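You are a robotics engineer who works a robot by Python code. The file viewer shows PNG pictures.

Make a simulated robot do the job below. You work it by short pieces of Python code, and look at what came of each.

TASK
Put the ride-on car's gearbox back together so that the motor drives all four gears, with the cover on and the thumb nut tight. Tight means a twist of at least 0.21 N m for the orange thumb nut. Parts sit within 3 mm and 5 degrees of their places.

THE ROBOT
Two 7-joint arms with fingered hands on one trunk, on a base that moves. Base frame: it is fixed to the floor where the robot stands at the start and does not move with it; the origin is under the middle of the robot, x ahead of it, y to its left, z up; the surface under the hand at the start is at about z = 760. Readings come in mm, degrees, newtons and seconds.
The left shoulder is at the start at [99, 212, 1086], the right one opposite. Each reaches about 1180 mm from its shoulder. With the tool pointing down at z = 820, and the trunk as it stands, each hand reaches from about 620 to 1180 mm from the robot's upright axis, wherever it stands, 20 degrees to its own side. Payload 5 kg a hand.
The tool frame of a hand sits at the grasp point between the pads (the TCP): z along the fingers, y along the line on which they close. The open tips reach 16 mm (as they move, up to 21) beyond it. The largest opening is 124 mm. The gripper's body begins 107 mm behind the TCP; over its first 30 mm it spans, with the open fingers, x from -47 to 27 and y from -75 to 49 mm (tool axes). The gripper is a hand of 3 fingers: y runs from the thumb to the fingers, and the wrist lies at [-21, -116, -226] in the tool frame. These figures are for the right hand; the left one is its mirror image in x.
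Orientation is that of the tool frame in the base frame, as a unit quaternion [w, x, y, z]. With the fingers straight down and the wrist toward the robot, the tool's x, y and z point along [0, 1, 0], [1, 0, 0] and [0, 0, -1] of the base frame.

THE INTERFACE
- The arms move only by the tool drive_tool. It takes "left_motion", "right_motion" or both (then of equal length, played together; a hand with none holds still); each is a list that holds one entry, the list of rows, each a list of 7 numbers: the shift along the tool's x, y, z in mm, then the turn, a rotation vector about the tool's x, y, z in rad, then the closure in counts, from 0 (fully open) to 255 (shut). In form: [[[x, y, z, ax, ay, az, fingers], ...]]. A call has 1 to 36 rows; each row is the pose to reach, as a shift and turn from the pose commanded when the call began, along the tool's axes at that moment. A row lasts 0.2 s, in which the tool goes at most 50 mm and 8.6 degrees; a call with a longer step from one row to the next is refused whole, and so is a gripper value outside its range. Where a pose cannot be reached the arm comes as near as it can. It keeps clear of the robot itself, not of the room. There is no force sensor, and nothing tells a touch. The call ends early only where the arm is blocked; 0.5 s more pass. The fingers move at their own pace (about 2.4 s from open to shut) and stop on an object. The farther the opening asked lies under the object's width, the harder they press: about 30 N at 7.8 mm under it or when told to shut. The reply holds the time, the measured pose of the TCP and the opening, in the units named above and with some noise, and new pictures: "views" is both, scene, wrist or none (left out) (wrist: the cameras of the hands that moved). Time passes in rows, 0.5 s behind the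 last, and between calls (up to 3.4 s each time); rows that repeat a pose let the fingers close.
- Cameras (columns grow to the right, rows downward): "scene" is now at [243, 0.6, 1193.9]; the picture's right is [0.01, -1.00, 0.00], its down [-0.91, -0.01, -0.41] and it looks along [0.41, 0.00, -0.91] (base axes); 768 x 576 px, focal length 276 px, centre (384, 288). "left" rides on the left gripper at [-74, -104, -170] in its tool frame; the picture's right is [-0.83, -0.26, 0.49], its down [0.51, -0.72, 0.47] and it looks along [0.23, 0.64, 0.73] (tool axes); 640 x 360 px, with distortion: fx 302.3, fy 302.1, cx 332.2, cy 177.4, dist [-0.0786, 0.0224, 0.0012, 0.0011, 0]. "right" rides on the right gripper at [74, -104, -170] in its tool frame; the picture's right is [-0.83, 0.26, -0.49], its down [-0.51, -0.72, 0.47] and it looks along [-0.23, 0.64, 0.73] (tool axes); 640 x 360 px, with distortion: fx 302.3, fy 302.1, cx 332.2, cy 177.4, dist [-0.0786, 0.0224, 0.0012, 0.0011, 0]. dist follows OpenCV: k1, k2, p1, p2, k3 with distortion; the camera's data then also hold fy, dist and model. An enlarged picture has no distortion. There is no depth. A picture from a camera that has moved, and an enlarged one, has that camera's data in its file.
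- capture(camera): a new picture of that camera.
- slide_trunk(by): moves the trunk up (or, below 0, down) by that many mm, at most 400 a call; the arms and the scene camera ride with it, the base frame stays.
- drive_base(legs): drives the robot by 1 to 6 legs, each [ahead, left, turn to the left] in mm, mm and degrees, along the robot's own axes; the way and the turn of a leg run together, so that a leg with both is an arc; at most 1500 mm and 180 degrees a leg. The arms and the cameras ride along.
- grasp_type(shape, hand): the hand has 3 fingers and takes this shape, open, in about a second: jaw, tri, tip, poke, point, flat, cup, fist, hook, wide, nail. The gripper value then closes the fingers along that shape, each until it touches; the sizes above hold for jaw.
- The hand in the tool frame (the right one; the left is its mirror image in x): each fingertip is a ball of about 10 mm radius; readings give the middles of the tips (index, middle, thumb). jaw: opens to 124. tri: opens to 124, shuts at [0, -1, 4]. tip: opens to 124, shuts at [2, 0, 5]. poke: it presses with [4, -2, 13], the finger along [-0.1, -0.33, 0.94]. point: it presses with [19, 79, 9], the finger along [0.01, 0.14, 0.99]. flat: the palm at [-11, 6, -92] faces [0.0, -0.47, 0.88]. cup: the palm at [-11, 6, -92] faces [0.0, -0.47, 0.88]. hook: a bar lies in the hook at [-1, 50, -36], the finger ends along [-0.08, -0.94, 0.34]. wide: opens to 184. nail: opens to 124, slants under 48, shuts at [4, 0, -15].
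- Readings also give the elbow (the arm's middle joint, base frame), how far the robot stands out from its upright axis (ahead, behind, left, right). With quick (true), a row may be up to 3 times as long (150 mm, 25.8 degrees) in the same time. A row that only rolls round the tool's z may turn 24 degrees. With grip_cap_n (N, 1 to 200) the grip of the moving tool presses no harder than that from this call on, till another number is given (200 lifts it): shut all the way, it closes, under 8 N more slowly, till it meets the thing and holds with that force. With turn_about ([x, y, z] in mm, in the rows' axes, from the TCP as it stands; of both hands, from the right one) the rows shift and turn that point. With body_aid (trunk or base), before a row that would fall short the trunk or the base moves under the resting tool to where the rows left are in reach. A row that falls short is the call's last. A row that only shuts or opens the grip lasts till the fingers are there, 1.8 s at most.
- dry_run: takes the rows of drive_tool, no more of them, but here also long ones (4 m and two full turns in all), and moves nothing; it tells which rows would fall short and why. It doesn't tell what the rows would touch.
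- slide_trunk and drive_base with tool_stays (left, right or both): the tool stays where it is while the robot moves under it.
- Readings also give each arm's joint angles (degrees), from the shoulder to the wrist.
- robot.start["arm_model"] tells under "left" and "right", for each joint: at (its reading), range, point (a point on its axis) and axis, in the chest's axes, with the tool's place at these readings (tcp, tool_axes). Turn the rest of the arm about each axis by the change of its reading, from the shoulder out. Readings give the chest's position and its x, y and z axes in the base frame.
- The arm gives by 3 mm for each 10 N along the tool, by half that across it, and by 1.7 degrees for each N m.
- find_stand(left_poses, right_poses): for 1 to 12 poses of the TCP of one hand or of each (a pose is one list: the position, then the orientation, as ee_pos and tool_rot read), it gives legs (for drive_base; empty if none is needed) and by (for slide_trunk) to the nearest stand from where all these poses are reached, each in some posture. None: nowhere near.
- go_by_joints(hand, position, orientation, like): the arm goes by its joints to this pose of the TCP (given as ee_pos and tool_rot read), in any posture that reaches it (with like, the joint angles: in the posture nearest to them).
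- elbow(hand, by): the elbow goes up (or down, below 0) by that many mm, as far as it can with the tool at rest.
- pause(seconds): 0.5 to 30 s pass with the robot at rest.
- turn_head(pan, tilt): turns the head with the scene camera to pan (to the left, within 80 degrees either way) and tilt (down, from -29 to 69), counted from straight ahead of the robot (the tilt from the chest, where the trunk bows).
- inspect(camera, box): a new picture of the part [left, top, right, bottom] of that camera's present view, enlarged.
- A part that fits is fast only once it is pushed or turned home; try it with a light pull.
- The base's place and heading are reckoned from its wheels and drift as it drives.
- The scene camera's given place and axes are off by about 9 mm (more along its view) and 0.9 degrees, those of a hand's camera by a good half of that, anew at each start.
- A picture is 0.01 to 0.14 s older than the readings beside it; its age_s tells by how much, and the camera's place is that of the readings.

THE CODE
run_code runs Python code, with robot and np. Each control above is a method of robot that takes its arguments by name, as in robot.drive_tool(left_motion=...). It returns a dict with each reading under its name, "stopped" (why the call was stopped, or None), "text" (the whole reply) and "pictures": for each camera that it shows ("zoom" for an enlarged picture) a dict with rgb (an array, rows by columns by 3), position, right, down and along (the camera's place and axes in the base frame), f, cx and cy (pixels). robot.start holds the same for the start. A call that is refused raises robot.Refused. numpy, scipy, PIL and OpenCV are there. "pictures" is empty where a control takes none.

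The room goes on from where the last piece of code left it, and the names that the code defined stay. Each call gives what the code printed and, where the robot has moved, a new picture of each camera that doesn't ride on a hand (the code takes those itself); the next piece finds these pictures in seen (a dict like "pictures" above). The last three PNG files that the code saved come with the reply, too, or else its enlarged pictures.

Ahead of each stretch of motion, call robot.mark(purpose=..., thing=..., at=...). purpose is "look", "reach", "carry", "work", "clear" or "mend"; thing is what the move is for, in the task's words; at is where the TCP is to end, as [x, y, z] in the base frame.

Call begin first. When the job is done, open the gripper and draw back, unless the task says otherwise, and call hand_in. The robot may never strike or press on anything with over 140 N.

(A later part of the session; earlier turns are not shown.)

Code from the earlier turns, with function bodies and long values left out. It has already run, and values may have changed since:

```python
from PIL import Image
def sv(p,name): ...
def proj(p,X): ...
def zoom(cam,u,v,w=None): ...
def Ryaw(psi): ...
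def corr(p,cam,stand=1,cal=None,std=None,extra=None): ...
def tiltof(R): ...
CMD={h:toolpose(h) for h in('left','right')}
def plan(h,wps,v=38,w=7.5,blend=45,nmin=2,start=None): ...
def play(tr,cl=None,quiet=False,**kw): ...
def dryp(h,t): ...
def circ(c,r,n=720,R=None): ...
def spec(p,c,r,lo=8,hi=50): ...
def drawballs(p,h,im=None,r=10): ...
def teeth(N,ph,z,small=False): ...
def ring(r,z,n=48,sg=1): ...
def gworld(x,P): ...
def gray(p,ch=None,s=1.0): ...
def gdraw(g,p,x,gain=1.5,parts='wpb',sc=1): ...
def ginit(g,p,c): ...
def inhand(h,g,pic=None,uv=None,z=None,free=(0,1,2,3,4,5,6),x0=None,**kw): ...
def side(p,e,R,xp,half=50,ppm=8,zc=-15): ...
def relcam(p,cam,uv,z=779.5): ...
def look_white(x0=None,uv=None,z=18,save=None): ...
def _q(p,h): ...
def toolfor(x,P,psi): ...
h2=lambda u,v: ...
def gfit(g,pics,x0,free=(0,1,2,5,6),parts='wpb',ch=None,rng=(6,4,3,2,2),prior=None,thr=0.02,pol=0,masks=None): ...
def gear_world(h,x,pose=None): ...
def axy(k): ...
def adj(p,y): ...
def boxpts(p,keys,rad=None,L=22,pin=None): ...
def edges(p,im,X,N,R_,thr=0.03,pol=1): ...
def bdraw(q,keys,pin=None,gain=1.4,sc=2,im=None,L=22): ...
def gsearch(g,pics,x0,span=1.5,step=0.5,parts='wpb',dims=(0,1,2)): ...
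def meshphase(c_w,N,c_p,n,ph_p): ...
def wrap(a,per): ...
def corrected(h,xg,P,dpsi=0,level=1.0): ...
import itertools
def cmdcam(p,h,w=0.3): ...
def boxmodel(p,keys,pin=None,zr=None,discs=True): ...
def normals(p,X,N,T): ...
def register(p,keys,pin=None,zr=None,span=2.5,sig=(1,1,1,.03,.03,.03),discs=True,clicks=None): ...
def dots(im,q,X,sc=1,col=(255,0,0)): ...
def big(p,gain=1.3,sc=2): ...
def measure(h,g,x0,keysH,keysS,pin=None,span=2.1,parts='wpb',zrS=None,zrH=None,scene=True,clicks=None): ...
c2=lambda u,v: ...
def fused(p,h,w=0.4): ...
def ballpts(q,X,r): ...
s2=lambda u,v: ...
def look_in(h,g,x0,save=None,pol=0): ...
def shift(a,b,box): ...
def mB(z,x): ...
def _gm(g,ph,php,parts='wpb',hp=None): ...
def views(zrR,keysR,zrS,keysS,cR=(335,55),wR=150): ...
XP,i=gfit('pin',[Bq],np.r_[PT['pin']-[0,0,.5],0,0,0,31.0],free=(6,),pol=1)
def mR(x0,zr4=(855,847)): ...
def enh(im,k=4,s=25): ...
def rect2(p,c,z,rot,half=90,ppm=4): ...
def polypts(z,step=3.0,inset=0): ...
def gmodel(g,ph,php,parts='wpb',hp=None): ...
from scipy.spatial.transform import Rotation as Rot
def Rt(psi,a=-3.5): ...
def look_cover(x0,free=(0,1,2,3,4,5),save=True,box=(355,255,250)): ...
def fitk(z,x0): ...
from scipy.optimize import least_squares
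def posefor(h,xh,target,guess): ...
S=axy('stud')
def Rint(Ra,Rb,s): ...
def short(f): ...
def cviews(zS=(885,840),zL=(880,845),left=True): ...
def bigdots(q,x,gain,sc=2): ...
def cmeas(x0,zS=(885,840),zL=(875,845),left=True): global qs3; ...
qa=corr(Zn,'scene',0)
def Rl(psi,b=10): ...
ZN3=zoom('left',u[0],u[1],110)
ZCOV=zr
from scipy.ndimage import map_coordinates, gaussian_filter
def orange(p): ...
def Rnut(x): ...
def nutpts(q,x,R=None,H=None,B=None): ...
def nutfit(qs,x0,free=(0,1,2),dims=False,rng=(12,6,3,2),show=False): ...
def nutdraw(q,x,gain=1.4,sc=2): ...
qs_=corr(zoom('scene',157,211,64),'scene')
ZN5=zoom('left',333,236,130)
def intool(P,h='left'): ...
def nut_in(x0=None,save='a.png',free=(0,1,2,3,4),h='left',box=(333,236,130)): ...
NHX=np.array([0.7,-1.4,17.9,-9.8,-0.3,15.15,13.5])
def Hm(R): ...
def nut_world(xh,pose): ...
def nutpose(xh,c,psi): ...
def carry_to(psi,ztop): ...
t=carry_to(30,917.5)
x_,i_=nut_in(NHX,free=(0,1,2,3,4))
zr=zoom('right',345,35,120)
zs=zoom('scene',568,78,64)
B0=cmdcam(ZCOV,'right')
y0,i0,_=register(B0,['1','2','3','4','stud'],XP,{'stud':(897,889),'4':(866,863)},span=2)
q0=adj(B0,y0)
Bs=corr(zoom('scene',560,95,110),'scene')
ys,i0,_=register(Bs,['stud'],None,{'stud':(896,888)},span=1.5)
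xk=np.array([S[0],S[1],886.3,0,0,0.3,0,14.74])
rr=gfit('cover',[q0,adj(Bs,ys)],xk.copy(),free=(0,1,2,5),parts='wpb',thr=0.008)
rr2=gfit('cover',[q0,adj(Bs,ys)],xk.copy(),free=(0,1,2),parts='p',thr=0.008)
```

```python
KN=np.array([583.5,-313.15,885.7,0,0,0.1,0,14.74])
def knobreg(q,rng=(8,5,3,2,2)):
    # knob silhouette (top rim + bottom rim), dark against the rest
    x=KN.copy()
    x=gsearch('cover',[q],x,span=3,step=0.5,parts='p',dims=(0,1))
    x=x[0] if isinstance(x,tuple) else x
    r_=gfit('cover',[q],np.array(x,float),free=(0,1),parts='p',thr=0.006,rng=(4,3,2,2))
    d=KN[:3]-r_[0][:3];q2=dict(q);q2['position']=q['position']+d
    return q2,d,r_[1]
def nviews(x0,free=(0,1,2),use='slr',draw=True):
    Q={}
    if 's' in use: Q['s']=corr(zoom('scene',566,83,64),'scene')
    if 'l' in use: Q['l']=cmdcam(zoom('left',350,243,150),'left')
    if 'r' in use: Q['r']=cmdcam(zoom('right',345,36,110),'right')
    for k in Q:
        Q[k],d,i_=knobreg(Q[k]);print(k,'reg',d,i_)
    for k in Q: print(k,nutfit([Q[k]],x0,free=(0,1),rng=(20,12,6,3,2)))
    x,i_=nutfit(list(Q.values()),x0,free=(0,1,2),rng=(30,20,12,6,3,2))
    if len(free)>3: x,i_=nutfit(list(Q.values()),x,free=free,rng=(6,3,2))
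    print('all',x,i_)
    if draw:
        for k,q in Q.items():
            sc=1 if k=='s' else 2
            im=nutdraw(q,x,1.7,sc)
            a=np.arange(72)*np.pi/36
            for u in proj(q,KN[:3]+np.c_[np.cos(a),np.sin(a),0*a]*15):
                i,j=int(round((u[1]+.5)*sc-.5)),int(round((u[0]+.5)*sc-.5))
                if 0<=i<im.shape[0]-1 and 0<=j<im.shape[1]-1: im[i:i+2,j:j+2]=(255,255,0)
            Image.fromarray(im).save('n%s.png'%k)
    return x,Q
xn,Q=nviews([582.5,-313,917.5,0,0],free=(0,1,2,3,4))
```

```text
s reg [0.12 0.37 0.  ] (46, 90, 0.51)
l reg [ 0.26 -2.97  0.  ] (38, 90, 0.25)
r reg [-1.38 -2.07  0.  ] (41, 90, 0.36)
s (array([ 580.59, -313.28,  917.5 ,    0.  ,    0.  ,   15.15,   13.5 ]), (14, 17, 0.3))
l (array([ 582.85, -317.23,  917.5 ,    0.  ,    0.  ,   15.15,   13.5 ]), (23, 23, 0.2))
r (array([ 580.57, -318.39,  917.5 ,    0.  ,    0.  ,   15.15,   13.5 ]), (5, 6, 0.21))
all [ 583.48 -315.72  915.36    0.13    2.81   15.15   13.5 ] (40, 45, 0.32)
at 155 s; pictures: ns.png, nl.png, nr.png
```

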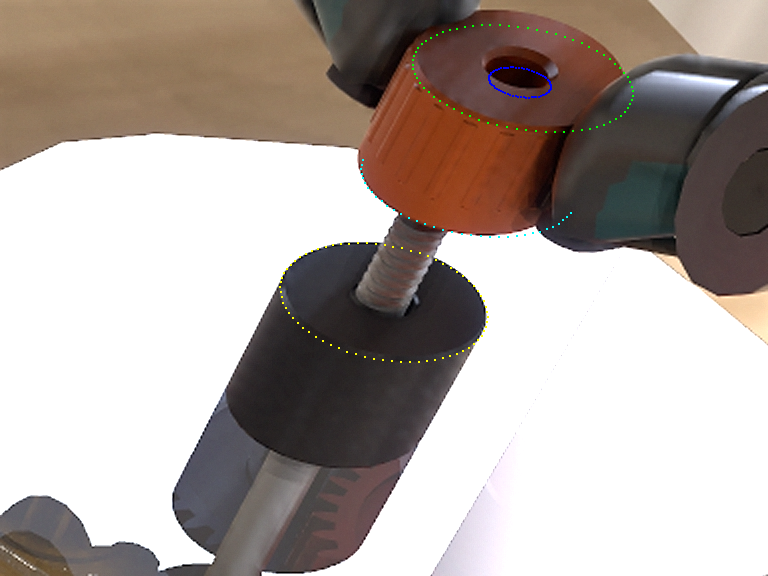

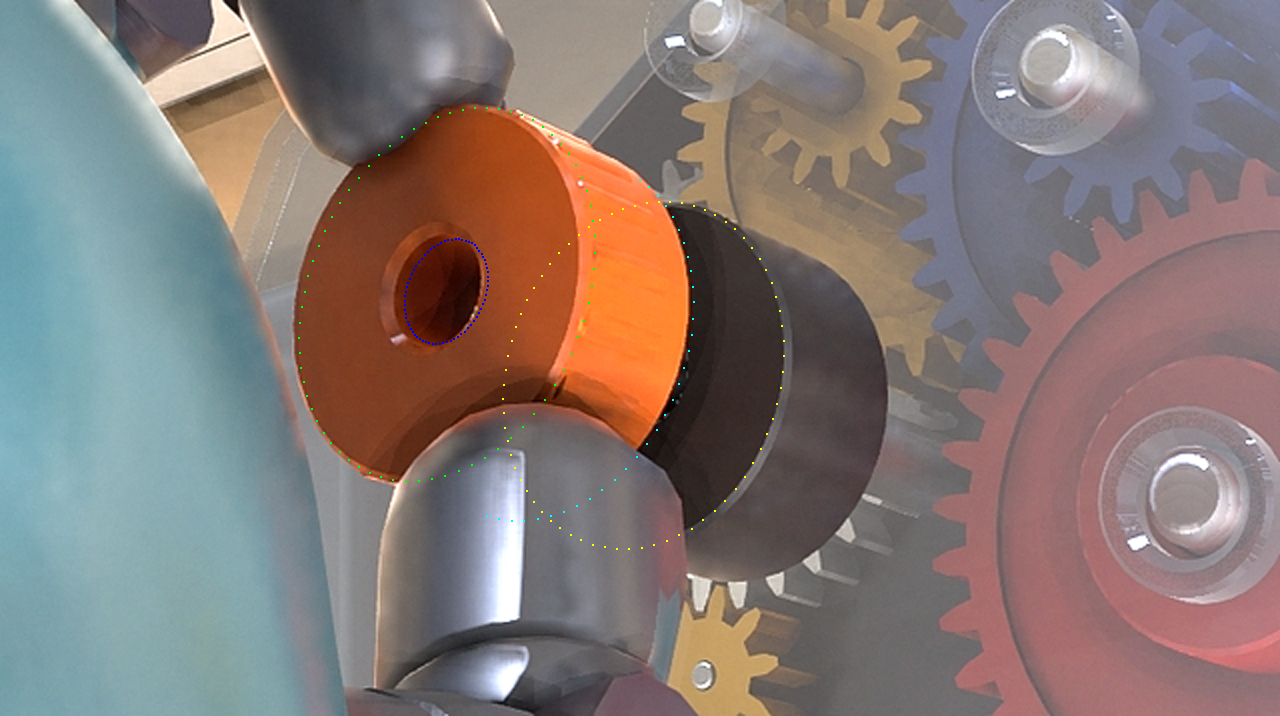

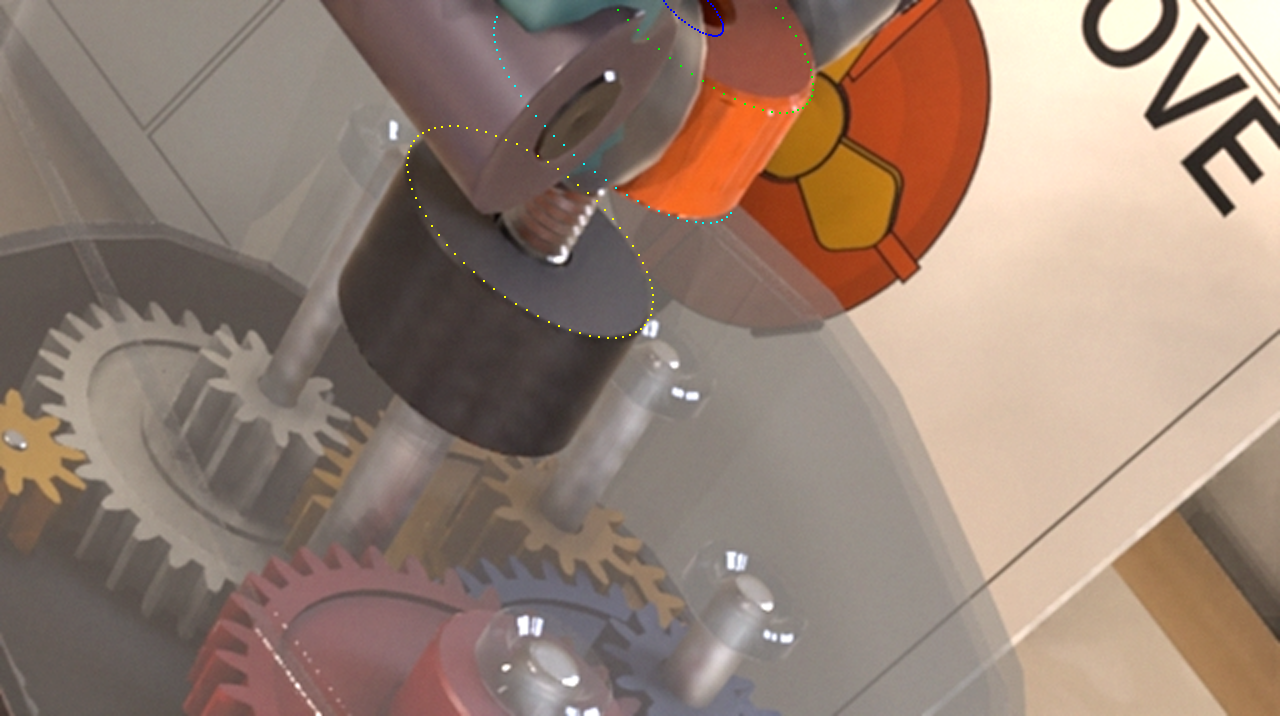

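```python
def cylpts(q,x,R,H,bore=None,sel=None,ch=0.6):
    M=Rnut(x);c=np.array(x[:3]);ax=M[:,2]
    a=np.arange(90)*np.pi/45;e=(M@np.array([np.cos(a),np.sin(a),0*a])).T
    v=q['position']-c;v=v/np.linalg.norm(v);d=e@v;va=v@ax
    if sel is None:
        far=d<-0.05;near=d>0.05
        flat=far&(d+va>0)   # chamfer face visible -> silhouette is its lower edge
        sel=(flat,far&~flat,near)
    P=[c+e[sel[0]]*R-ax*ch,c+e[sel[1]]*(R-ch),c+e[sel[2]]*R-ax*H];E=[e[sel[0]],e[sel[1]],e[sel[2]]]
    T=[np.cross(ax,k) for k in E]
    vh=v-ax*va;vh/=np.linalg.norm(vh);n=np.cross(ax,vh)
    dist=np.linalg.norm((q['position']-c)-ax*((q['position']-c)@ax))
    for sg in (1,-1):
        ee=sg*n*np.sqrt(1-(R/dist)**2)+vh*R/dist
        zz=np.linspace(1.5,H-1,10)
        P.append(c+ee*R-zz[:,None]*ax);T.append(np.tile(ax,(10,1)))
    if bore:
        P.append(c+e[sel[0]|sel[1]][::2]*bore[0]-ax*bore[2]);T.append(np.cross(ax,e[sel[0]|sel[1]][::2]))
        P.append(c+e[sel[0]|sel[1]][::2]*bore[1]);T.append(np.cross(ax,e[sel[0]|sel[1]][::2]))
    P=np.vstack(P);T=np.vstack(T)
    uv=proj(q,P);t=proj(q,P+0.1*T)-uv;t/=np.linalg.norm(t,axis=1)[:,None]
    return uv,np.c_[t[:,1],-t[:,0]],sel
def _img(q): return gaussian_filter(np.sqrt(q['rgb'].astype(float)/255),(0.7,0.7,0))
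def cylfit(qs,x0,free,bore=None,rng=(4,3,2,1.5),search=0,ok_fn=None):
    x=np.array(x0,float);free=list(free);IM=[_img(q) for q in qs]
    def prof(im,uv,n,s):
        Q_=uv[:,None]+s[None,:,None]*n[:,None]
        return np.stack([map_coordinates(im[...,c],[Q_[...,1],Q_[...,0]],order=1,mode='nearest') for c in range(3)],-1)
    if search:
        best=None;ax_=[np.arange(-search,search+.01,0.4) if i in free else [0] for i in range(3)]
        base=[]
        for q,im in zip(qs,IM):
            uv,n,sel=cylpts(q,x,x[5],x[6],bore)
            J=np.stack([cylpts(q,x+np.eye(7)[i],x[5],x[6],bore,sel)[0]-uv for i in range(3)],-1)
            s=np.arange(-80,80.01,0.5);I=prof(im,uv,n,s);D=np.minimum(np.linalg.norm(I[:,4:]-I[:,:-4],axis=2),0.12)
            base.append((np.einsum('nij,ni->nj',J,n),gaussian_filter(D,(0,2))))
        offs=np.array(list(itertools.product(*ax_)));sc=np.zeros(len(offs))
        for Jn,D in base:
            k=np.clip(np.round((offs@Jn.T+79)*2).astype(int),0,D.shape[1]-1);sc+=D[np.arange(D.shape[0])[None],k].mean(1)
        x[:3]+=offs[sc.argmax()]
    for R_ in rng:
        obs=[]
        for q,im in zip(qs,IM):
            uv,n,sel=cylpts(q,x,x[5],x[6],bore);s=np.arange(-R_-1,R_+1.01,0.25)
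            I=prof(im,uv,n,s);D=np.linalg.norm(I[:,8:]-I[:,:-8],axis=2);sm=s[4:-4]
            k=D.argmax(1);H_,W_=im.shape[:2]
            ok=(D.max(1)>0.025)&(k>0)&(k<len(sm)-1)&(uv[:,0]>3)&(uv[:,0]<W_-4)&(uv[:,1]>3)&(uv[:,1]<H_-4)
            obs.append((sel,uv+sm[k][:,None]*n,n,ok))
        def f(v):
            y=x.copy();y[free]=v;r=[]
            for q,(sel,m,n,ok) in zip(qs,obs):
                r.append((((cylpts(q,y,y[5],y[6],bore,sel)[0]-m)*n).sum(1))[ok])
            return np.concatenate(r+[0.05*(v-x[free])])
        x[free]=least_squares(f,x[free],loss='cauchy',f_scale=0.7).x
    r=f(x[free]);return x,(int((abs(r)<1).sum()),len(r),round(float(np.median(abs(r))),2))
def cyldraw(q,xs,gain=1.6,sc=2):
    im=np.array(big(q,gain,sc))
    for x,bore,col in xs:
        for u in cylpts(q,x,x[5],x[6],bore)[0]:
            i,j=int(round((u[1]+.5)*sc-.5)),int(round((u[0]+.5)*sc-.5))
            if 0<=i<im.shape[0]-1 and 0<=j<im.shape[1]-1: im[i:i+2,j:j+2]=col
    return im
BORE=(4.2,5.0,0.8)
qz=cmdcam(ZN3,'left') if False else corr(ZN5,'left')
print('dims L',cylfit([qz],[391,457.5,773,0,0,15,14],(0,1,6),BORE,search=4))
print('dims L2',cylfit([corr(ZN3,'left')],[391,457.5,773,0,0,15,14],(0,1,5,6),BORE,search=4))
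print('dims S',cylfit([qs_],[390,458.8,773,0,0,15,14],(0,1,5,6),BORE,search=3))
print('dims S0',cylfit([qa],[390,458.8,773,0,0,15,14],(0,1,5,6),BORE,search=3))
KC=np.array([583.5,-313.15,885.7,0,0,15,14.75])
print('knob',cylfit([q0,adj(Bs,ys)],KC,(0,1,2,5,6),None,search=2))
```

```text
dims L (array([393.  , 456.92, 773.  ,   0.  ,   0.  ,  15.  ,  14.26]), (116, 123, 0.41))
dims L2 (array([392.92, 456.5 , 773.  ,   0.  ,   0.  ,  14.85,  14.73]), (129, 134, 0.35))
dims S (array([390.04, 459.03, 773.  ,   0.  ,   0.  ,  14.75,  14.39]), (121, 130, 0.35))
dims S0 (array([389.79, 458.89, 773.  ,   0.  ,   0.  ,  14.76,  13.96]), (129, 134, 0.21))
knob (array([ 583.16, -313.22,  886.4 ,    0.  ,    0.  ,   14.84,   15.85]), (207, 209, 0.26))
at 155 s; pictures: none, as the robot has not moved
```

```python
KC=np.array([583.16,-313.22,886.4,0,0,14.84,15.85]);ND=[14.8,14.2]
def nviews(x0,free=(0,1,2),use='slr',draw=True,search=4,reg=True):
    Q={}
    if 's' in use: Q['s']=corr(zoom('scene',566,80,64),'scene')
    if 'l' in use: Q['l']=cmdcam(zoom('left',350,243,150),'left')
    if 'r' in use: Q['r']=cmdcam(zoom('right',345,36,110),'right')
    for k in Q:
        xk,i_=cylfit([Q[k]],KC,(0,1),None,search=4 if k=='l' else 3)
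        d=KC[:3]-xk[:3];Q[k]=dict(Q[k]);Q[k]['position']=Q[k]['position']+d;print(k,'reg',d,i_)
    x0=np.array(list(x0[:5])+ND)
    x,i_=cylfit(list(Q.values()),x0,(0,1,2),BORE,search=search)
    print('level',x,i_)
    if len(free)>3: x,i_=cylfit(list(Q.values()),x,free,BORE);print('tilt ',x,i_)
    for k in Q: print(' ',k,cylfit([Q[k]],x,(0,1),BORE))
    if draw:
        for k,q in Q.items():
            Image.fromarray(cyldraw(q,[(x,BORE,(0,255,0)),(KC,None,(255,255,0))],1.7,1 if k=='s' else 2)).save('n%s.png'%k)
    return x,Q
xn,Q=nviews([582.5,-314,916.5,0,0],free=(0,1,2,3,4))
```

```text
s reg [0.07 0.15 0.  ] (96, 103, 0.5)
l reg [ 0.19 -1.94  0.  ] (58, 61, 0.27)
r reg [-0.71 -0.95  0.  ] (83, 84, 0.28)
level [ 583.25 -314.65  916.58    0.      0.     14.8    14.2 ] (211, 233, 0.3)
tilt  [ 583.22 -314.71  916.58    0.36   -0.21   14.8    14.2 ] (211, 233, 0.27)
  s (array([ 583.19, -314.74,  916.58,    0.36,   -0.21,   14.8 ,   14.2 ]), (73, 78, 0.23))
  l (array([ 583.25, -314.66,  916.58,    0.36,   -0.21,   14.8 ,   14.2 ]), (106, 115, 0.26))
  r (array([ 583.16, -314.88,  916.58,    0.36,   -0.21,   14.8 ,   14.2 ]), (37, 44, 0.47))
at 155 s; pictures: ns.png, nl.png, nr.png
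```

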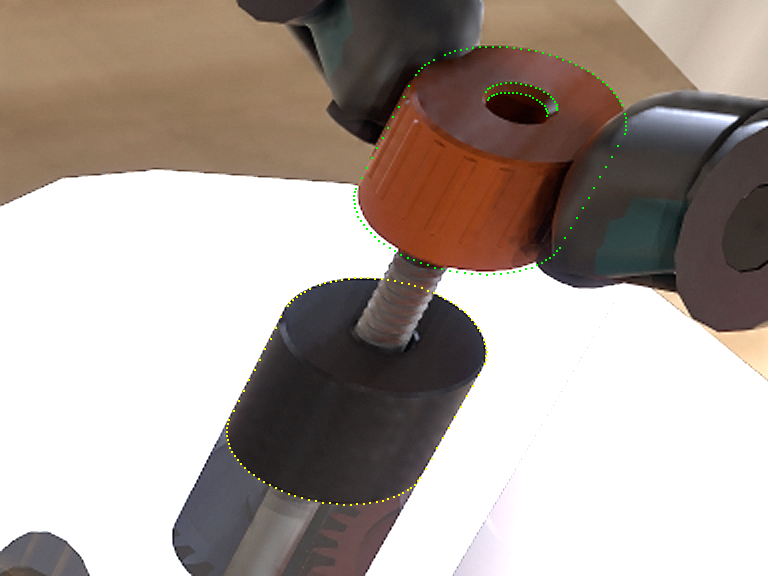

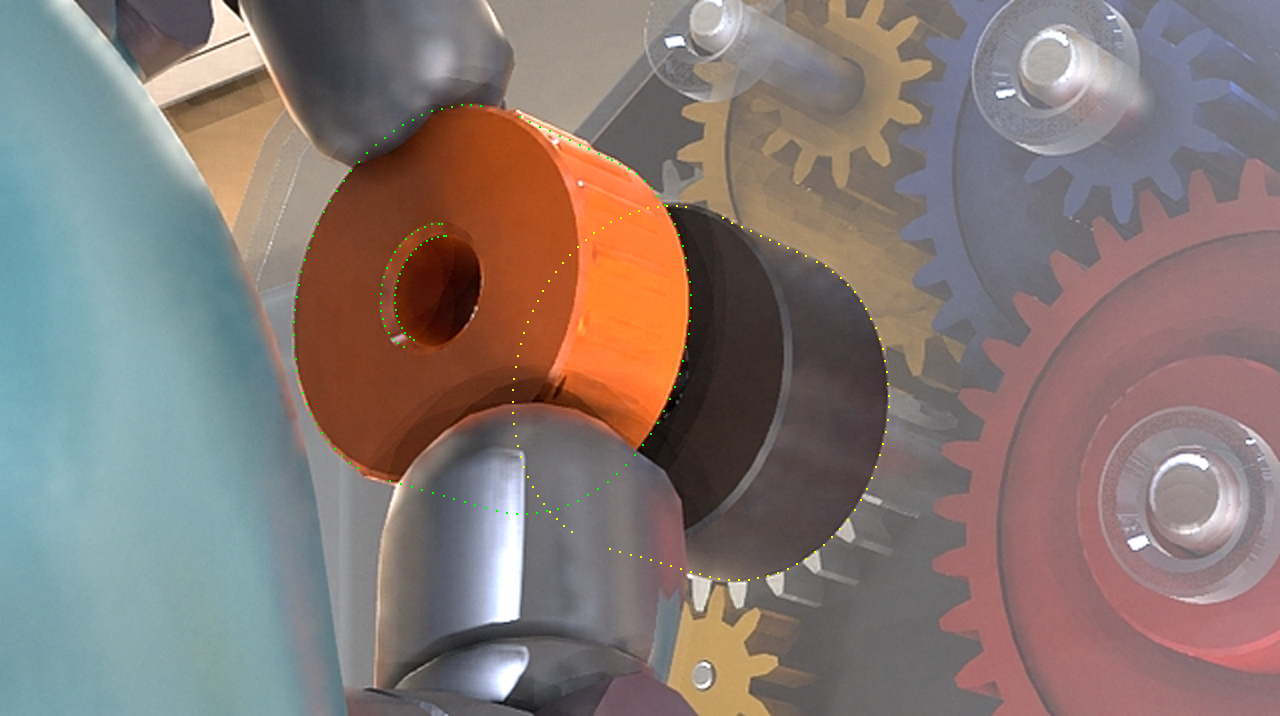

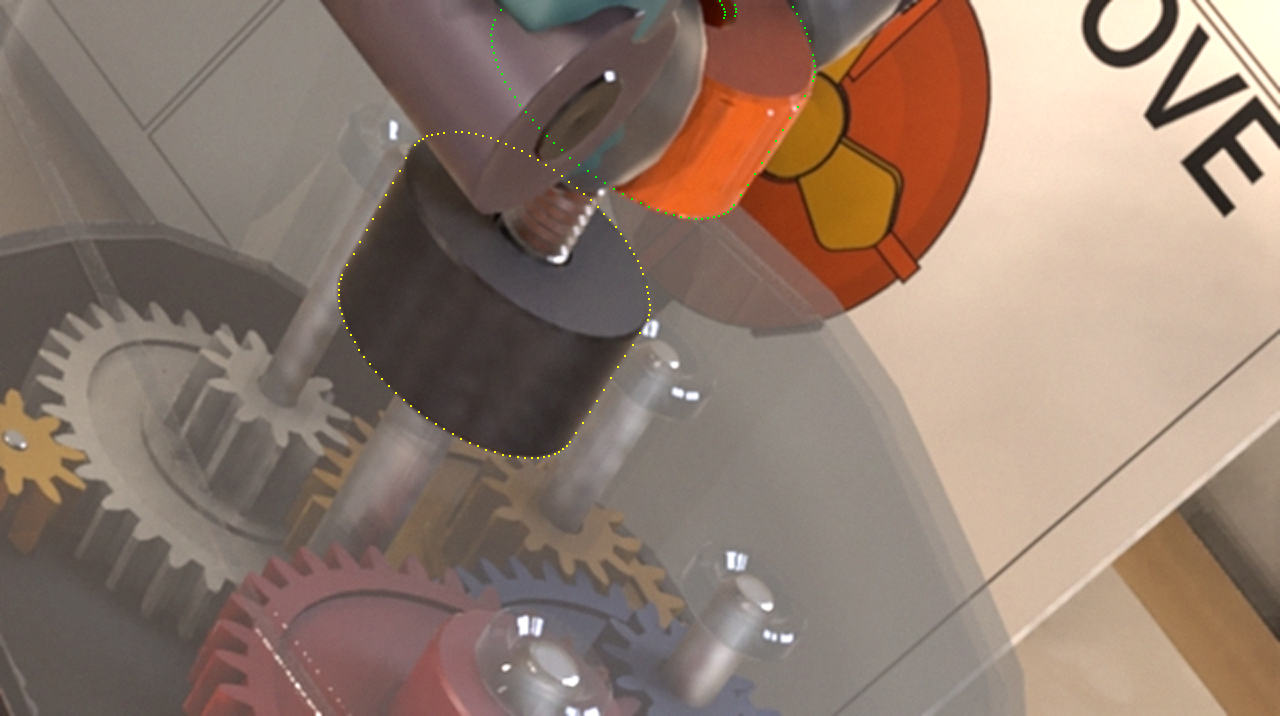

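```python
p0,R0=CMD['left']
d=np.array([0.45,1.7,0])
t=[(p0+d*0.7+[0,0,-0.3],R0),(p0+d+[0,0,-1],R0),(p0+d+[0,0,-2.3],R0),(p0+d+[0,0,-3.8],R0),(p0+d+[0,0,-5.2],R0),(p0+d+[0,0,-6.2],R0)]
r=play({'left':t},{'left':255})
xn,Q=nviews([583.6,-313.1,911,0,0],free=(0,1,2,3,4),search=3)
x_,i_=cylfit([_q(zoom('left',333,236,130),'left')],[0.1,-2.2,17.3,-9.7,-1]+ND,(0,1,2,3,4),BORE,search=2);print('in hand',x_,i_)
```

```text
left t 157.0 rows 6 at [ 582.12 -307.38  893.91] err [0.79 0.57 0.  ] yaw 29.90 tilt [-5.28  8.51] gap 25.1 cl 255.0 
   tips [[-5.1, 22.2, -15.2], [12.5, -3.7, -71.4], [-4.2, -22.9, -16.9]] q [133.2, -18.2, -96.1, 55.0, 65.6, -102.9, 95.8] chest [-131.9, 0.9, 1097.1]
s reg [0.05 0.04 0.  ] (80, 89, 0.51)
l reg [-0.21 -1.43  0.  ] (56, 59, 0.27)
r reg [-0.64 -0.84  0.  ] (71, 74, 0.25)
level [ 584.2  -312.42  910.95    0.      0.     14.8    14.2 ] (183, 222, 0.55)
tilt  [ 584.4  -312.3   910.97   -1.14    1.73   14.8    14.2 ] (208, 242, 0.43)
  s (array([ 584.44, -312.32,  910.97,   -1.14,    1.73,   14.8 ,   14.2 ]), (86, 100, 0.48))
  l (array([ 584.36, -312.26,  910.97,   -1.14,    1.73,   14.8 ,   14.2 ]), (92, 101, 0.36))
  r (array([ 584.04, -312.84,  910.97,   -1.14,    1.73,   14.8 ,   14.2 ]), (47, 58, 0.49))
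in hand [  1.34  -1.01  16.44 -11.22  -0.1   14.8   14.2 ] (108, 115, 0.24)
at 157 s; pictures: scene, ns.png, nl.png, nr.png
```

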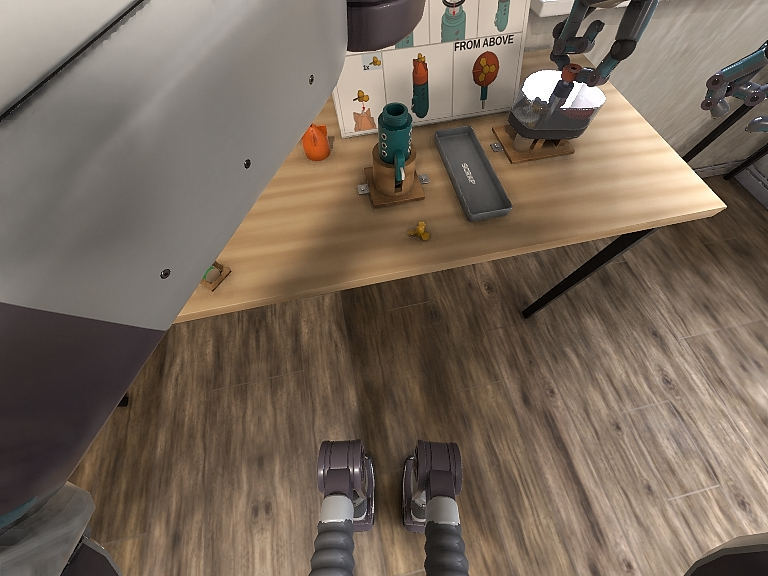

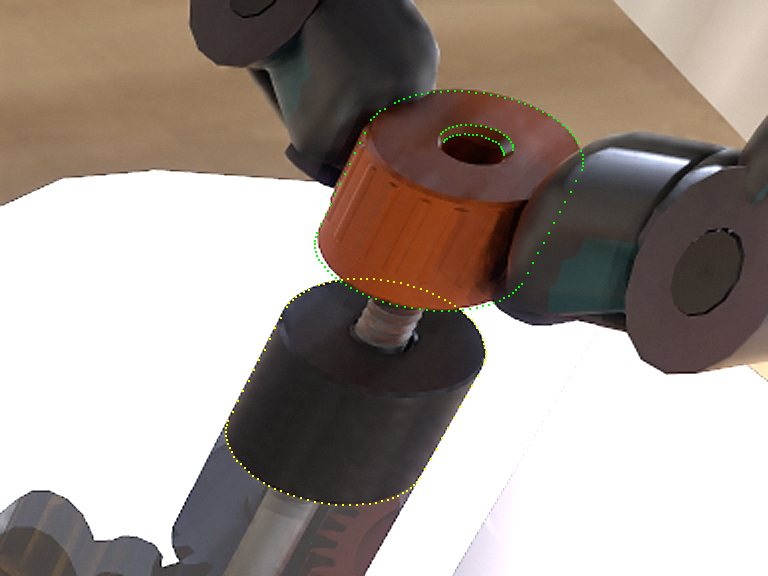

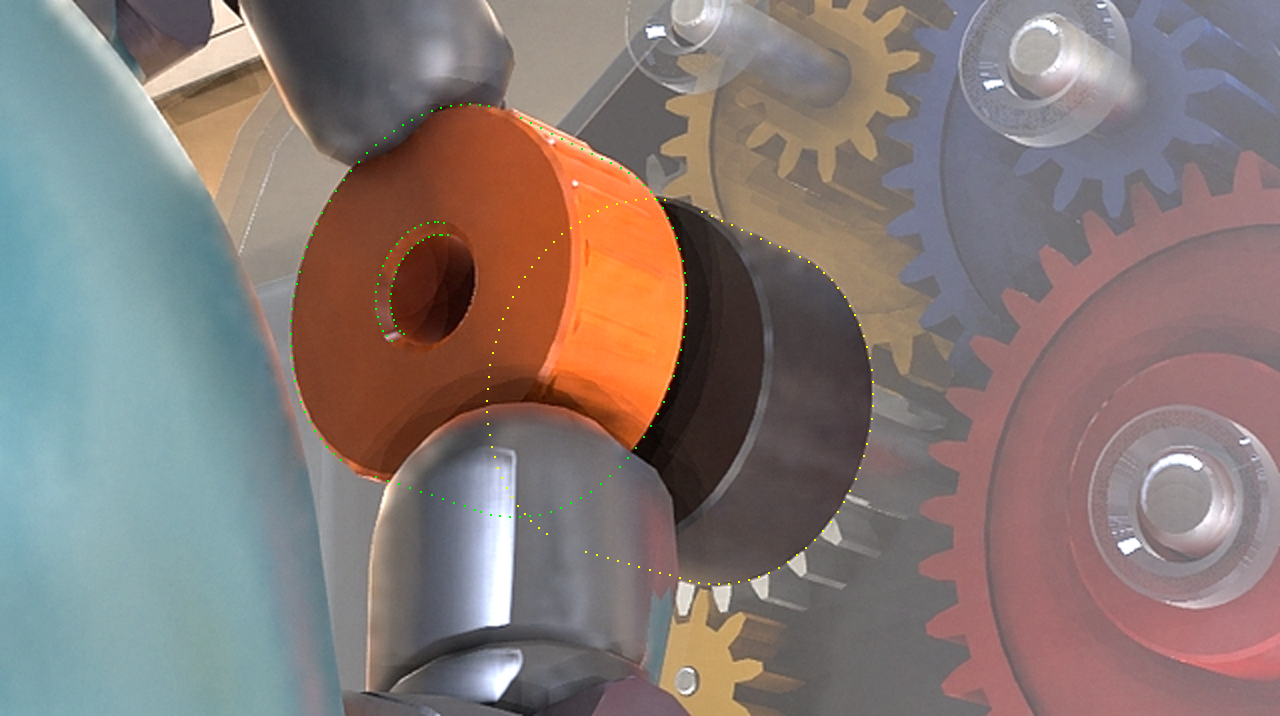

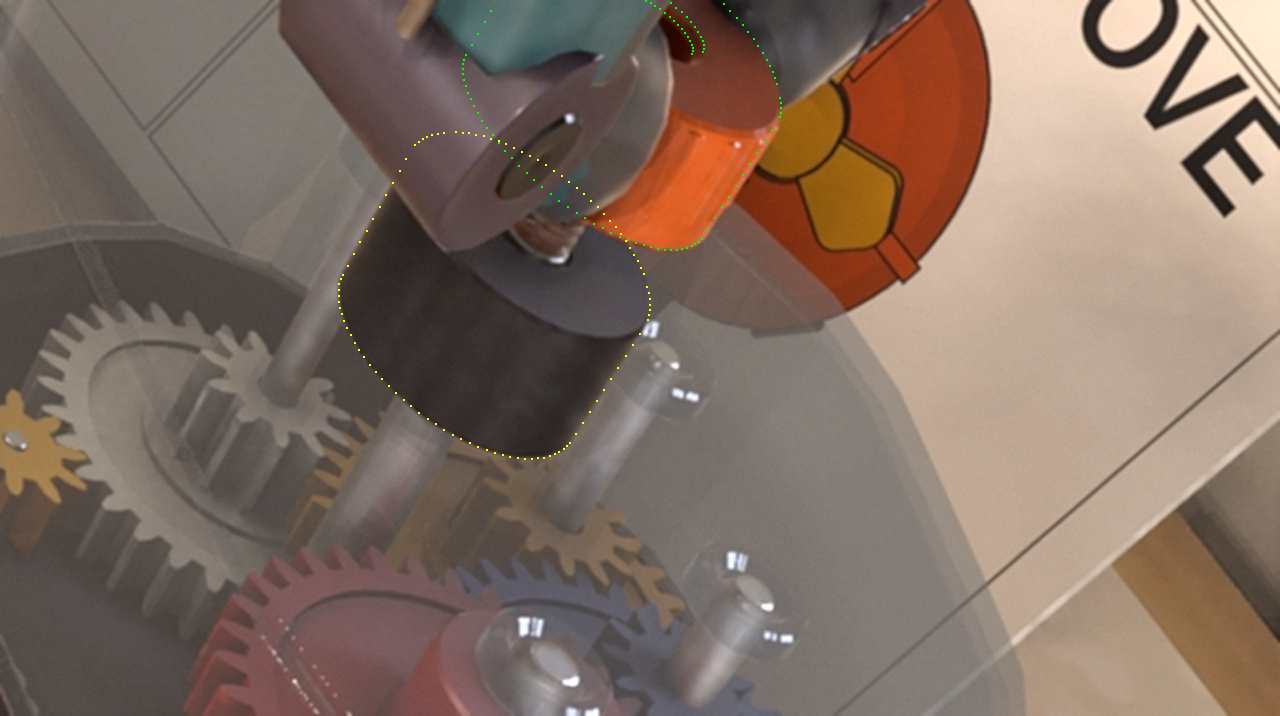

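```python
p0,R0=CMD['left']
d=np.array([-0.7,-0.9,0])
t=[(p0+d+[0,0,-0.5],R0),(p0+d+[0,0,-1.6],R0),(p0+d+[0,0,-2.9],R0),(p0+d+[0,0,-4],R0)]
r=play({'left':t},{'left':255})
xn,Q=nviews([583.6,-313.1,908,0,0],free=(0,1,2,3,4),search=3.6)
x_,i_=cylfit([_q(zoom('left',333,236,130),'left')],x_,(0,1,2,3,4),BORE,search=2);print('in hand',x_,i_)
```

```text
left t 158.0 rows 4 at [ 581.23 -309.86  889.32] err [ 0.61 -1.01 -0.59] yaw 29.90 tilt [-5.31  8.4 ] gap 25.1 cl 255.0 
   tips [[-5.1, 22.2, -15.2], [12.5, -3.7, -71.4], [-4.2, -22.9, -16.9]] q [132.9, -18.4, -96.1, 54.9, 65.4, -102.8, 95.9] chest [-131.9, 0.8, 1097.1]
s reg [-0.03  0.16  0.  ] (75, 81, 0.6)
l reg [ 0.53 -0.77  0.  ] (59, 62, 0.25)
r reg [-0.7  -1.02  0.  ] (68, 69, 0.25)
level [ 584.01 -313.05  906.63    0.      0.     14.8    14.2 ] (199, 234, 0.45)
tilt  [ 584.16 -313.25  906.79    0.3     2.07   14.8    14.2 ] (231, 260, 0.47)
  s (array([ 584.07, -313.41,  906.79,    0.3 ,    2.07,   14.8 ,   14.2 ]), (72, 81, 0.5))
  l (array([ 584.16, -313.21,  906.79,    0.3 ,    2.07,   14.8 ,   14.2 ]), (105, 114, 0.27))
  r (array([ 584.22, -313.43,  906.79,    0.3 ,    2.07,   14.8 ,   14.2 ]), (59, 65, 0.5))
in hand [ 1.21 -0.95 16.67 -9.17  0.33 14.8  14.2 ] (107, 116, 0.25)
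at 158 s; pictures: scene, ns.png, nl.png, nr.png
```

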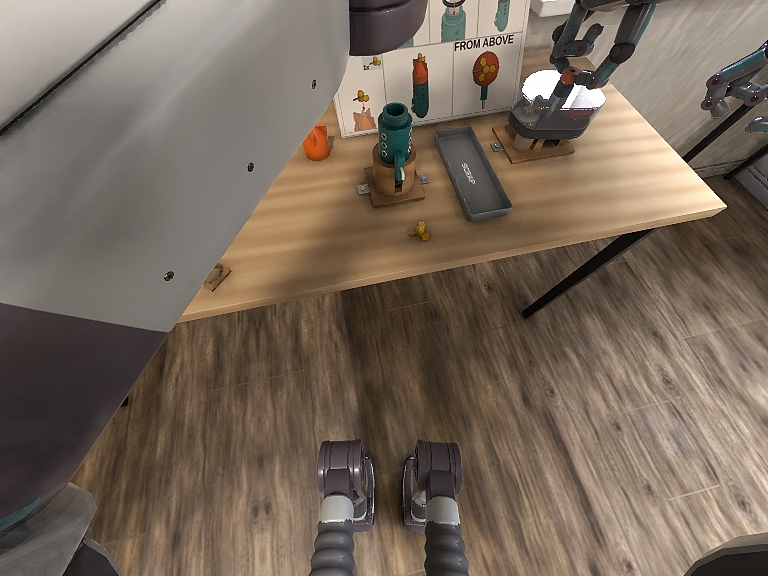

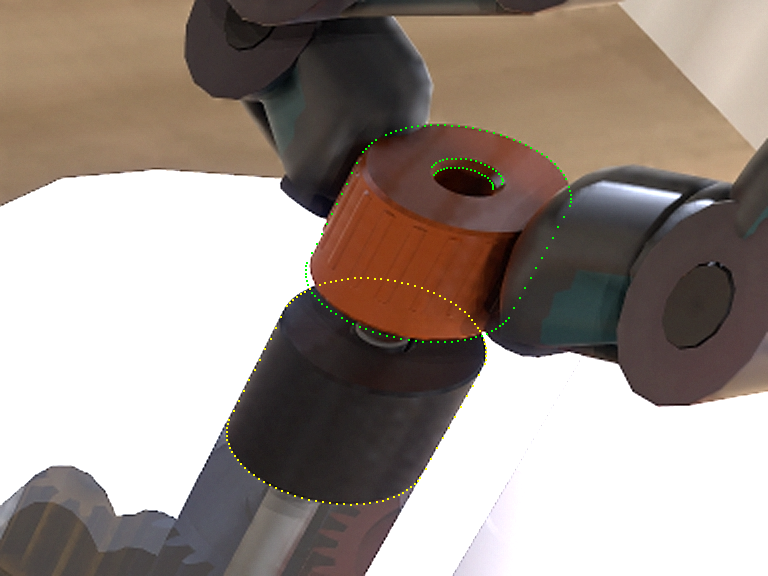

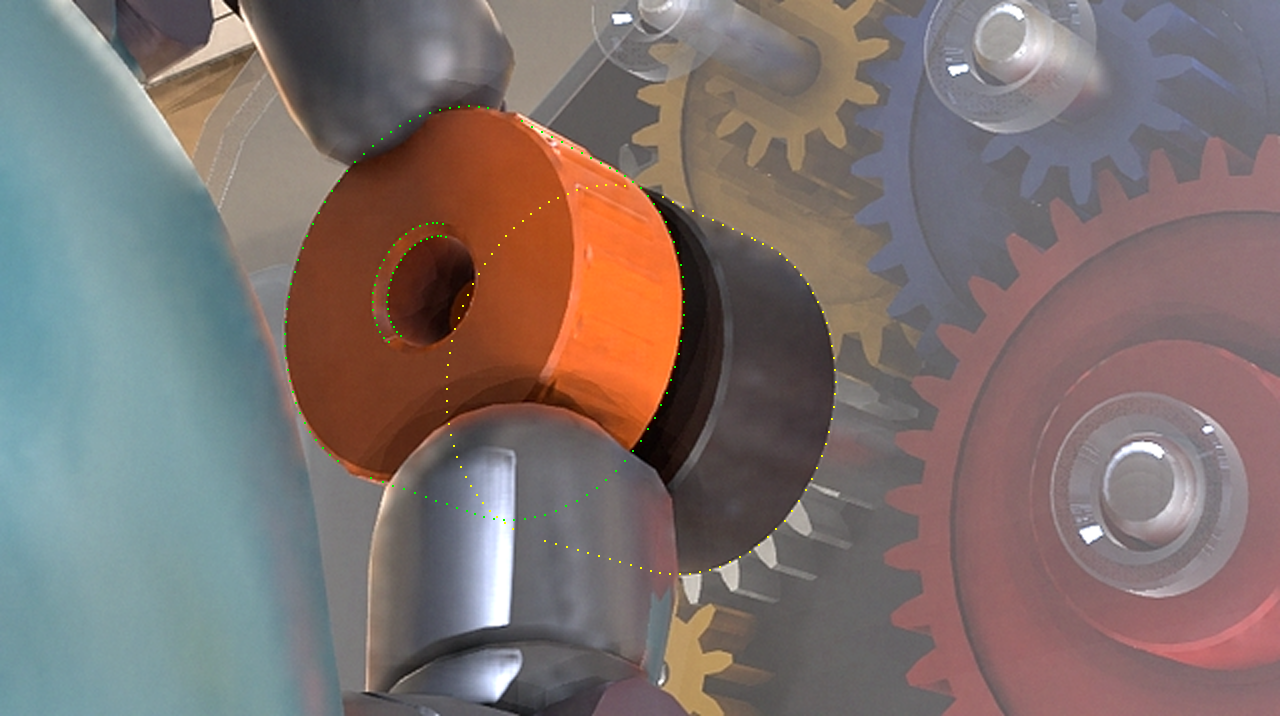

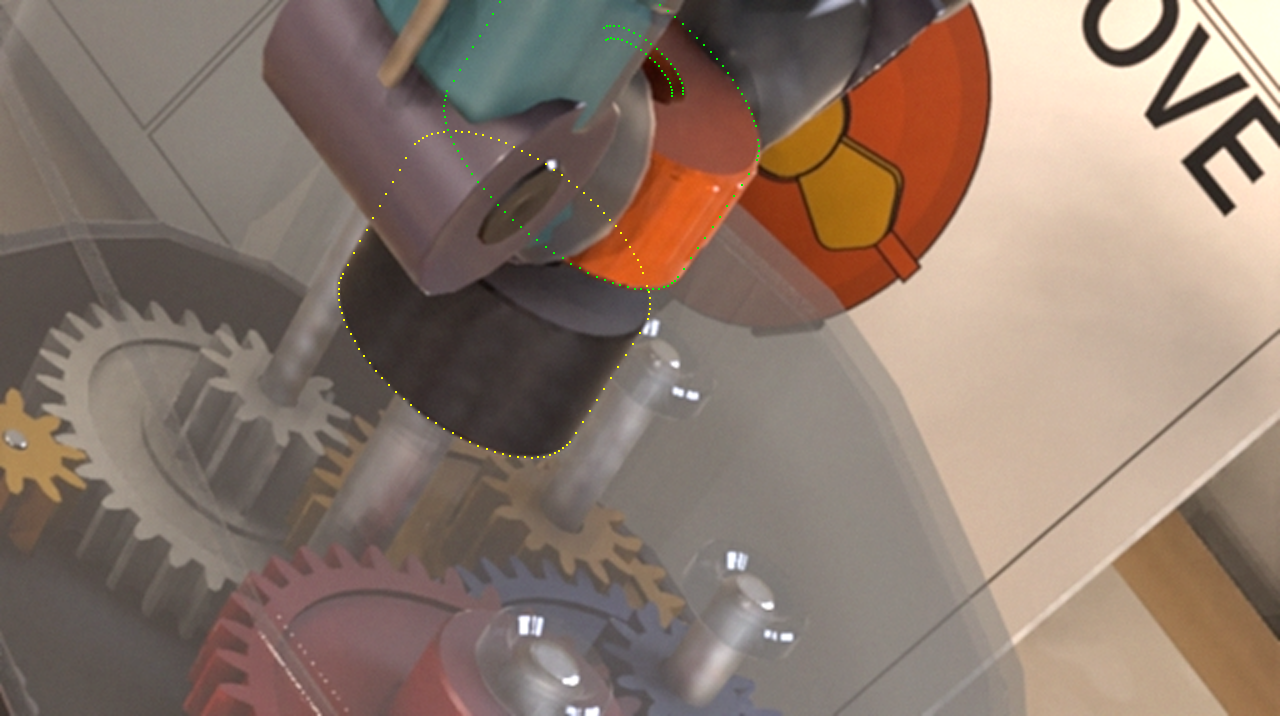

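```python
p0,R0=CMD['left']
d=np.array([-0.5,0.1,0])
t=[(p0+d+[0,0,-0.8],R0),(p0+d+[0,0,-2.1],R0),(p0+d+[0,0,-3.5],R0),(p0+d+[0,0,-4.5],R0)]
r=play({'left':t},{'left':255})
xn,Q=nviews([583.6,-313.1,903.5,0,0],free=(0,1,2,3,4),search=3.2)
x_,i_=cylfit([_q(zoom('left',333,236,130),'left')],x_,(0,1,2,3,4),BORE,search=2);print('in hand',x_,i_)
```

```text
left t 159.3 rows 4 at [ 581.07 -308.14  886.91] err [0.94 0.6  1.51] yaw 30.02 tilt [-5.2   8.47] gap 25.8 cl 255.0 
   tips [[-5.1, 22.2, -15.2], [12.5, -3.7, -71.4], [-3.3, -22.3, -16.6]] q [132.7, -18.4, -96.1, 55.0, 65.2, -102.9, 96.2] chest [-131.9, 1.0, 1097.1]
s reg [-0.09  0.1   0.  ] (70, 72, 0.54)
l reg [ 0.58 -0.65  0.  ] (57, 59, 0.25)
r reg [-0.72 -1.07  0.  ] (63, 66, 0.25)
level [ 583.72 -313.19  905.39    0.      0.     14.8    14.2 ] (179, 207, 0.34)
tilt  [ 583.87 -313.04  905.46   -1.28    1.61   14.8    14.2 ] (199, 249, 0.58)
  s (array([ 583.89, -312.96,  905.46,   -1.28,    1.61,   14.8 ,   14.2 ]), (74, 84, 0.35))
  l (array([ 583.78, -313.14,  905.46,   -1.28,    1.61,   14.8 ,   14.2 ]), (79, 87, 0.35))
  r (array([ 584.05, -313.08,  905.46,   -1.28,    1.61,   14.8 ,   14.2 ]), (54, 61, 0.49))
in hand [  1.62  -0.6   17.67 -10.94  -0.52  14.8   14.2 ] (110, 114, 0.23)
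at 159 s; pictures: scene, ns.png, nl.png, nr.png
```

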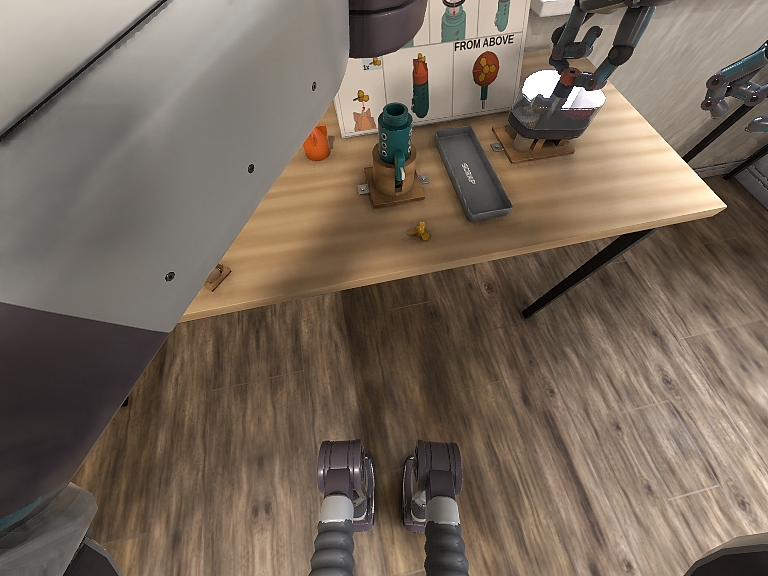

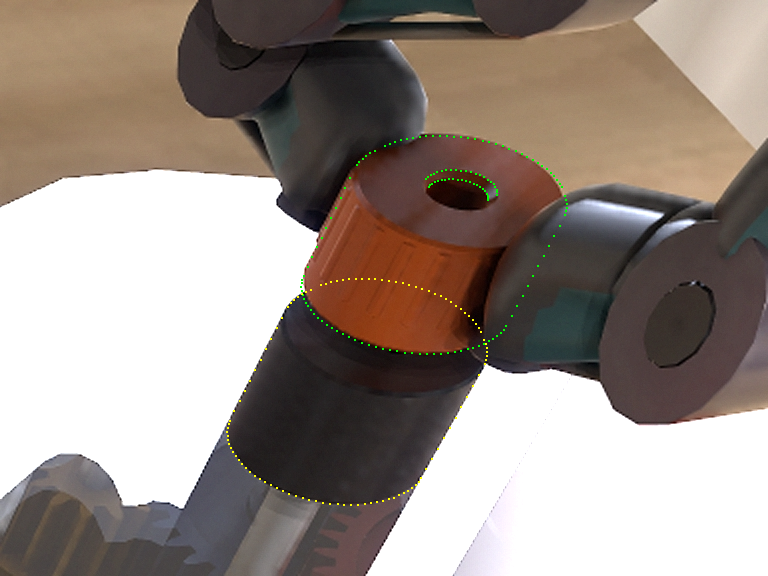

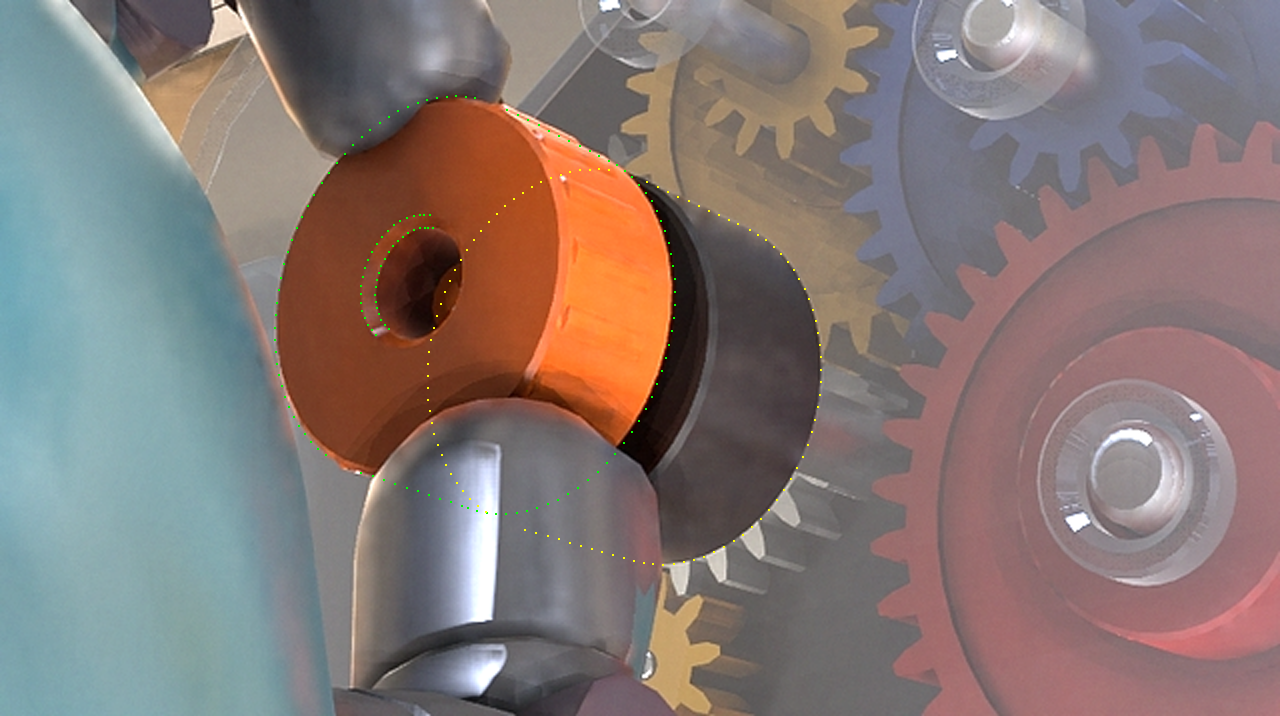

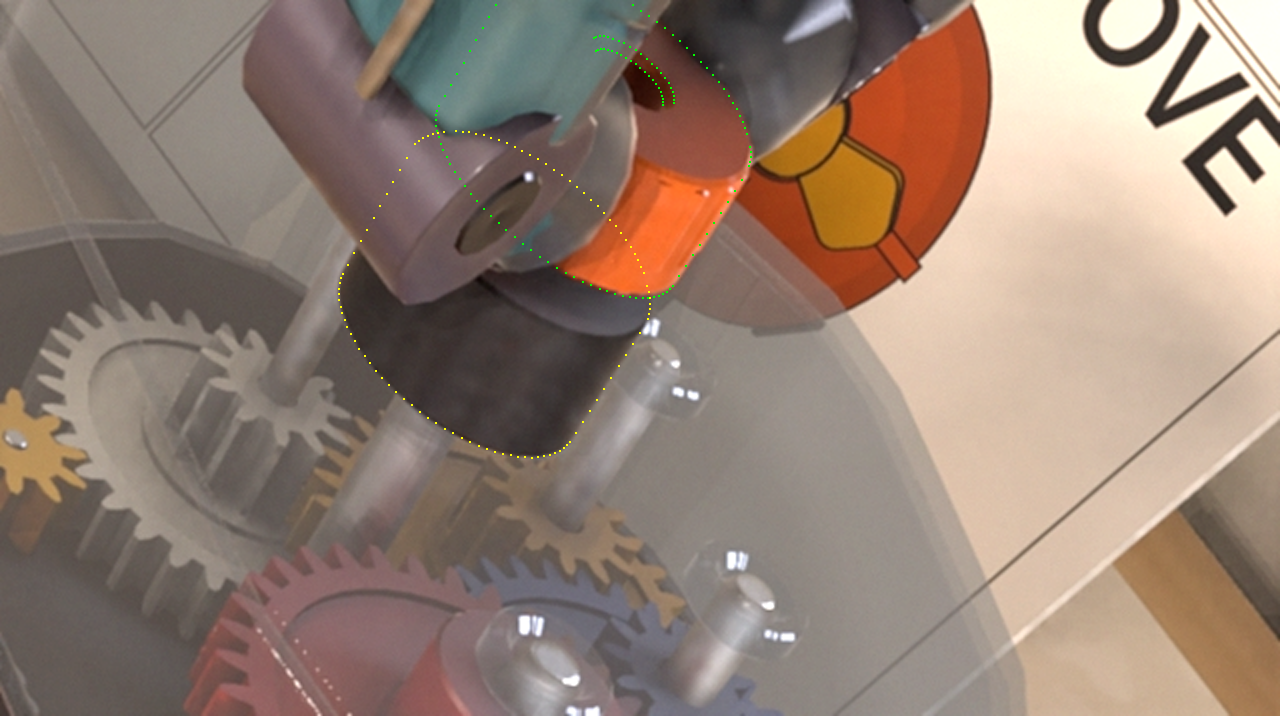

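```python
p0,R0=CMD['left']
xh=np.array([1.5,-0.7,17.5,-10,0]+ND)
c0,ax=nut_world(xh,(p0,R0));c0=c0-ax*4;print(c0,ax)
ST_=np.array([583.7,-313.15])
def off(psi): return np.array([np.interp(psi,[-135,-63,30],[1.3,1.2,c0[0]-ST_[0]]),np.interp(psi,[-135,-63,30],[0,0,c0[1]-ST_[1]])])
def prof(total,step,ramp=(0.45,0.85)):
    n=int(np.ceil((abs(total)-2*step*sum(ramp))/step));w=list(ramp)+[1]*n+list(ramp[::-1]);w=np.array(w,float)
    return np.cumsum(w)/w.sum()*total
angs=prof(-165,8.4);print(len(angs),np.diff(np.r_[0,angs]).min())
t=[]
for a in angs:
    Rr=Rot.from_rotvec([0,0,np.radians(a)]).as_matrix()
    c=np.r_[ST_+off(30+a),c0[2]+1.0*a/165]
    t.append((c+Rr@(p0-c0),Rr@R0))
if dryp('left',t):
    robot.mark(purpose='work',thing='orange thumb nut',at=[float(v) for v in t[-1][0]])
    r=play({'left':t},{'left':255})
    xn,Q=nviews([583.6,-313.1,904,0,0],free=(0,1,2,3,4),search=3.2)
    x_,i_=cylfit([_q(zoom('left',333,236,130),'left')],x_,(0,1,2,3,4),BORE,search=2);print('in hand',x_,i_)
```

```text
[ 583.32 -311.15  898.52] [0.   0.01 1.  ]
22 -8.009708737864088
dry 22 every row is in reach
left t 164.2 rows 22 at [ 590.02 -315.94  885.94] err [ 1.3  -1.29  1.54] yaw -134.76 tilt [ 6.92 -6.86] gap 25.8 cl 255.0 
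   tips [[-5.3, 22.4, -15.9], [12.5, -3.7, -71.4], [-3.3, -22.3, -16.6]] q [124.8, -10.2, -82.2, 40.4, 119.4, -82.4, -89.1] chest [-132.9, 1.9, 1100.9]
s reg [ 0.6  -0.37  0.  ] (69, 74, 0.51)
l reg [-2.07 -0.41  0.  ] (53, 56, 0.33)
r reg [-1.84 -0.04  0.  ] (72, 74, 0.25)
level [ 583.91 -313.16  904.72    0.      0.     14.8    14.2 ] (174, 198, 0.38)
tilt  [ 583.9  -313.14  904.8     0.25    0.49   14.8    14.2 ] (174, 205, 0.39)
  s (array([ 583.89, -313.17,  904.8 ,    0.25,    0.49,   14.8 ,   14.2 ]), (89, 91, 0.25))
  l (array([ 583.91, -313.1 ,  904.8 ,    0.25,    0.49,   14.8 ,   14.2 ]), (73, 84, 0.35))
  r (array([ 585.02, -312.34,  904.8 ,    0.25,    0.49,   14.8 ,   14.2 ]), (29, 33, 0.29))
in hand [  1.31   0.15  18.45 -10.72   0.24  14.8   14.2 ] (116, 119, 0.25)
at 164 s; pictures: scene, ns.png, nl.png, nr.png
```

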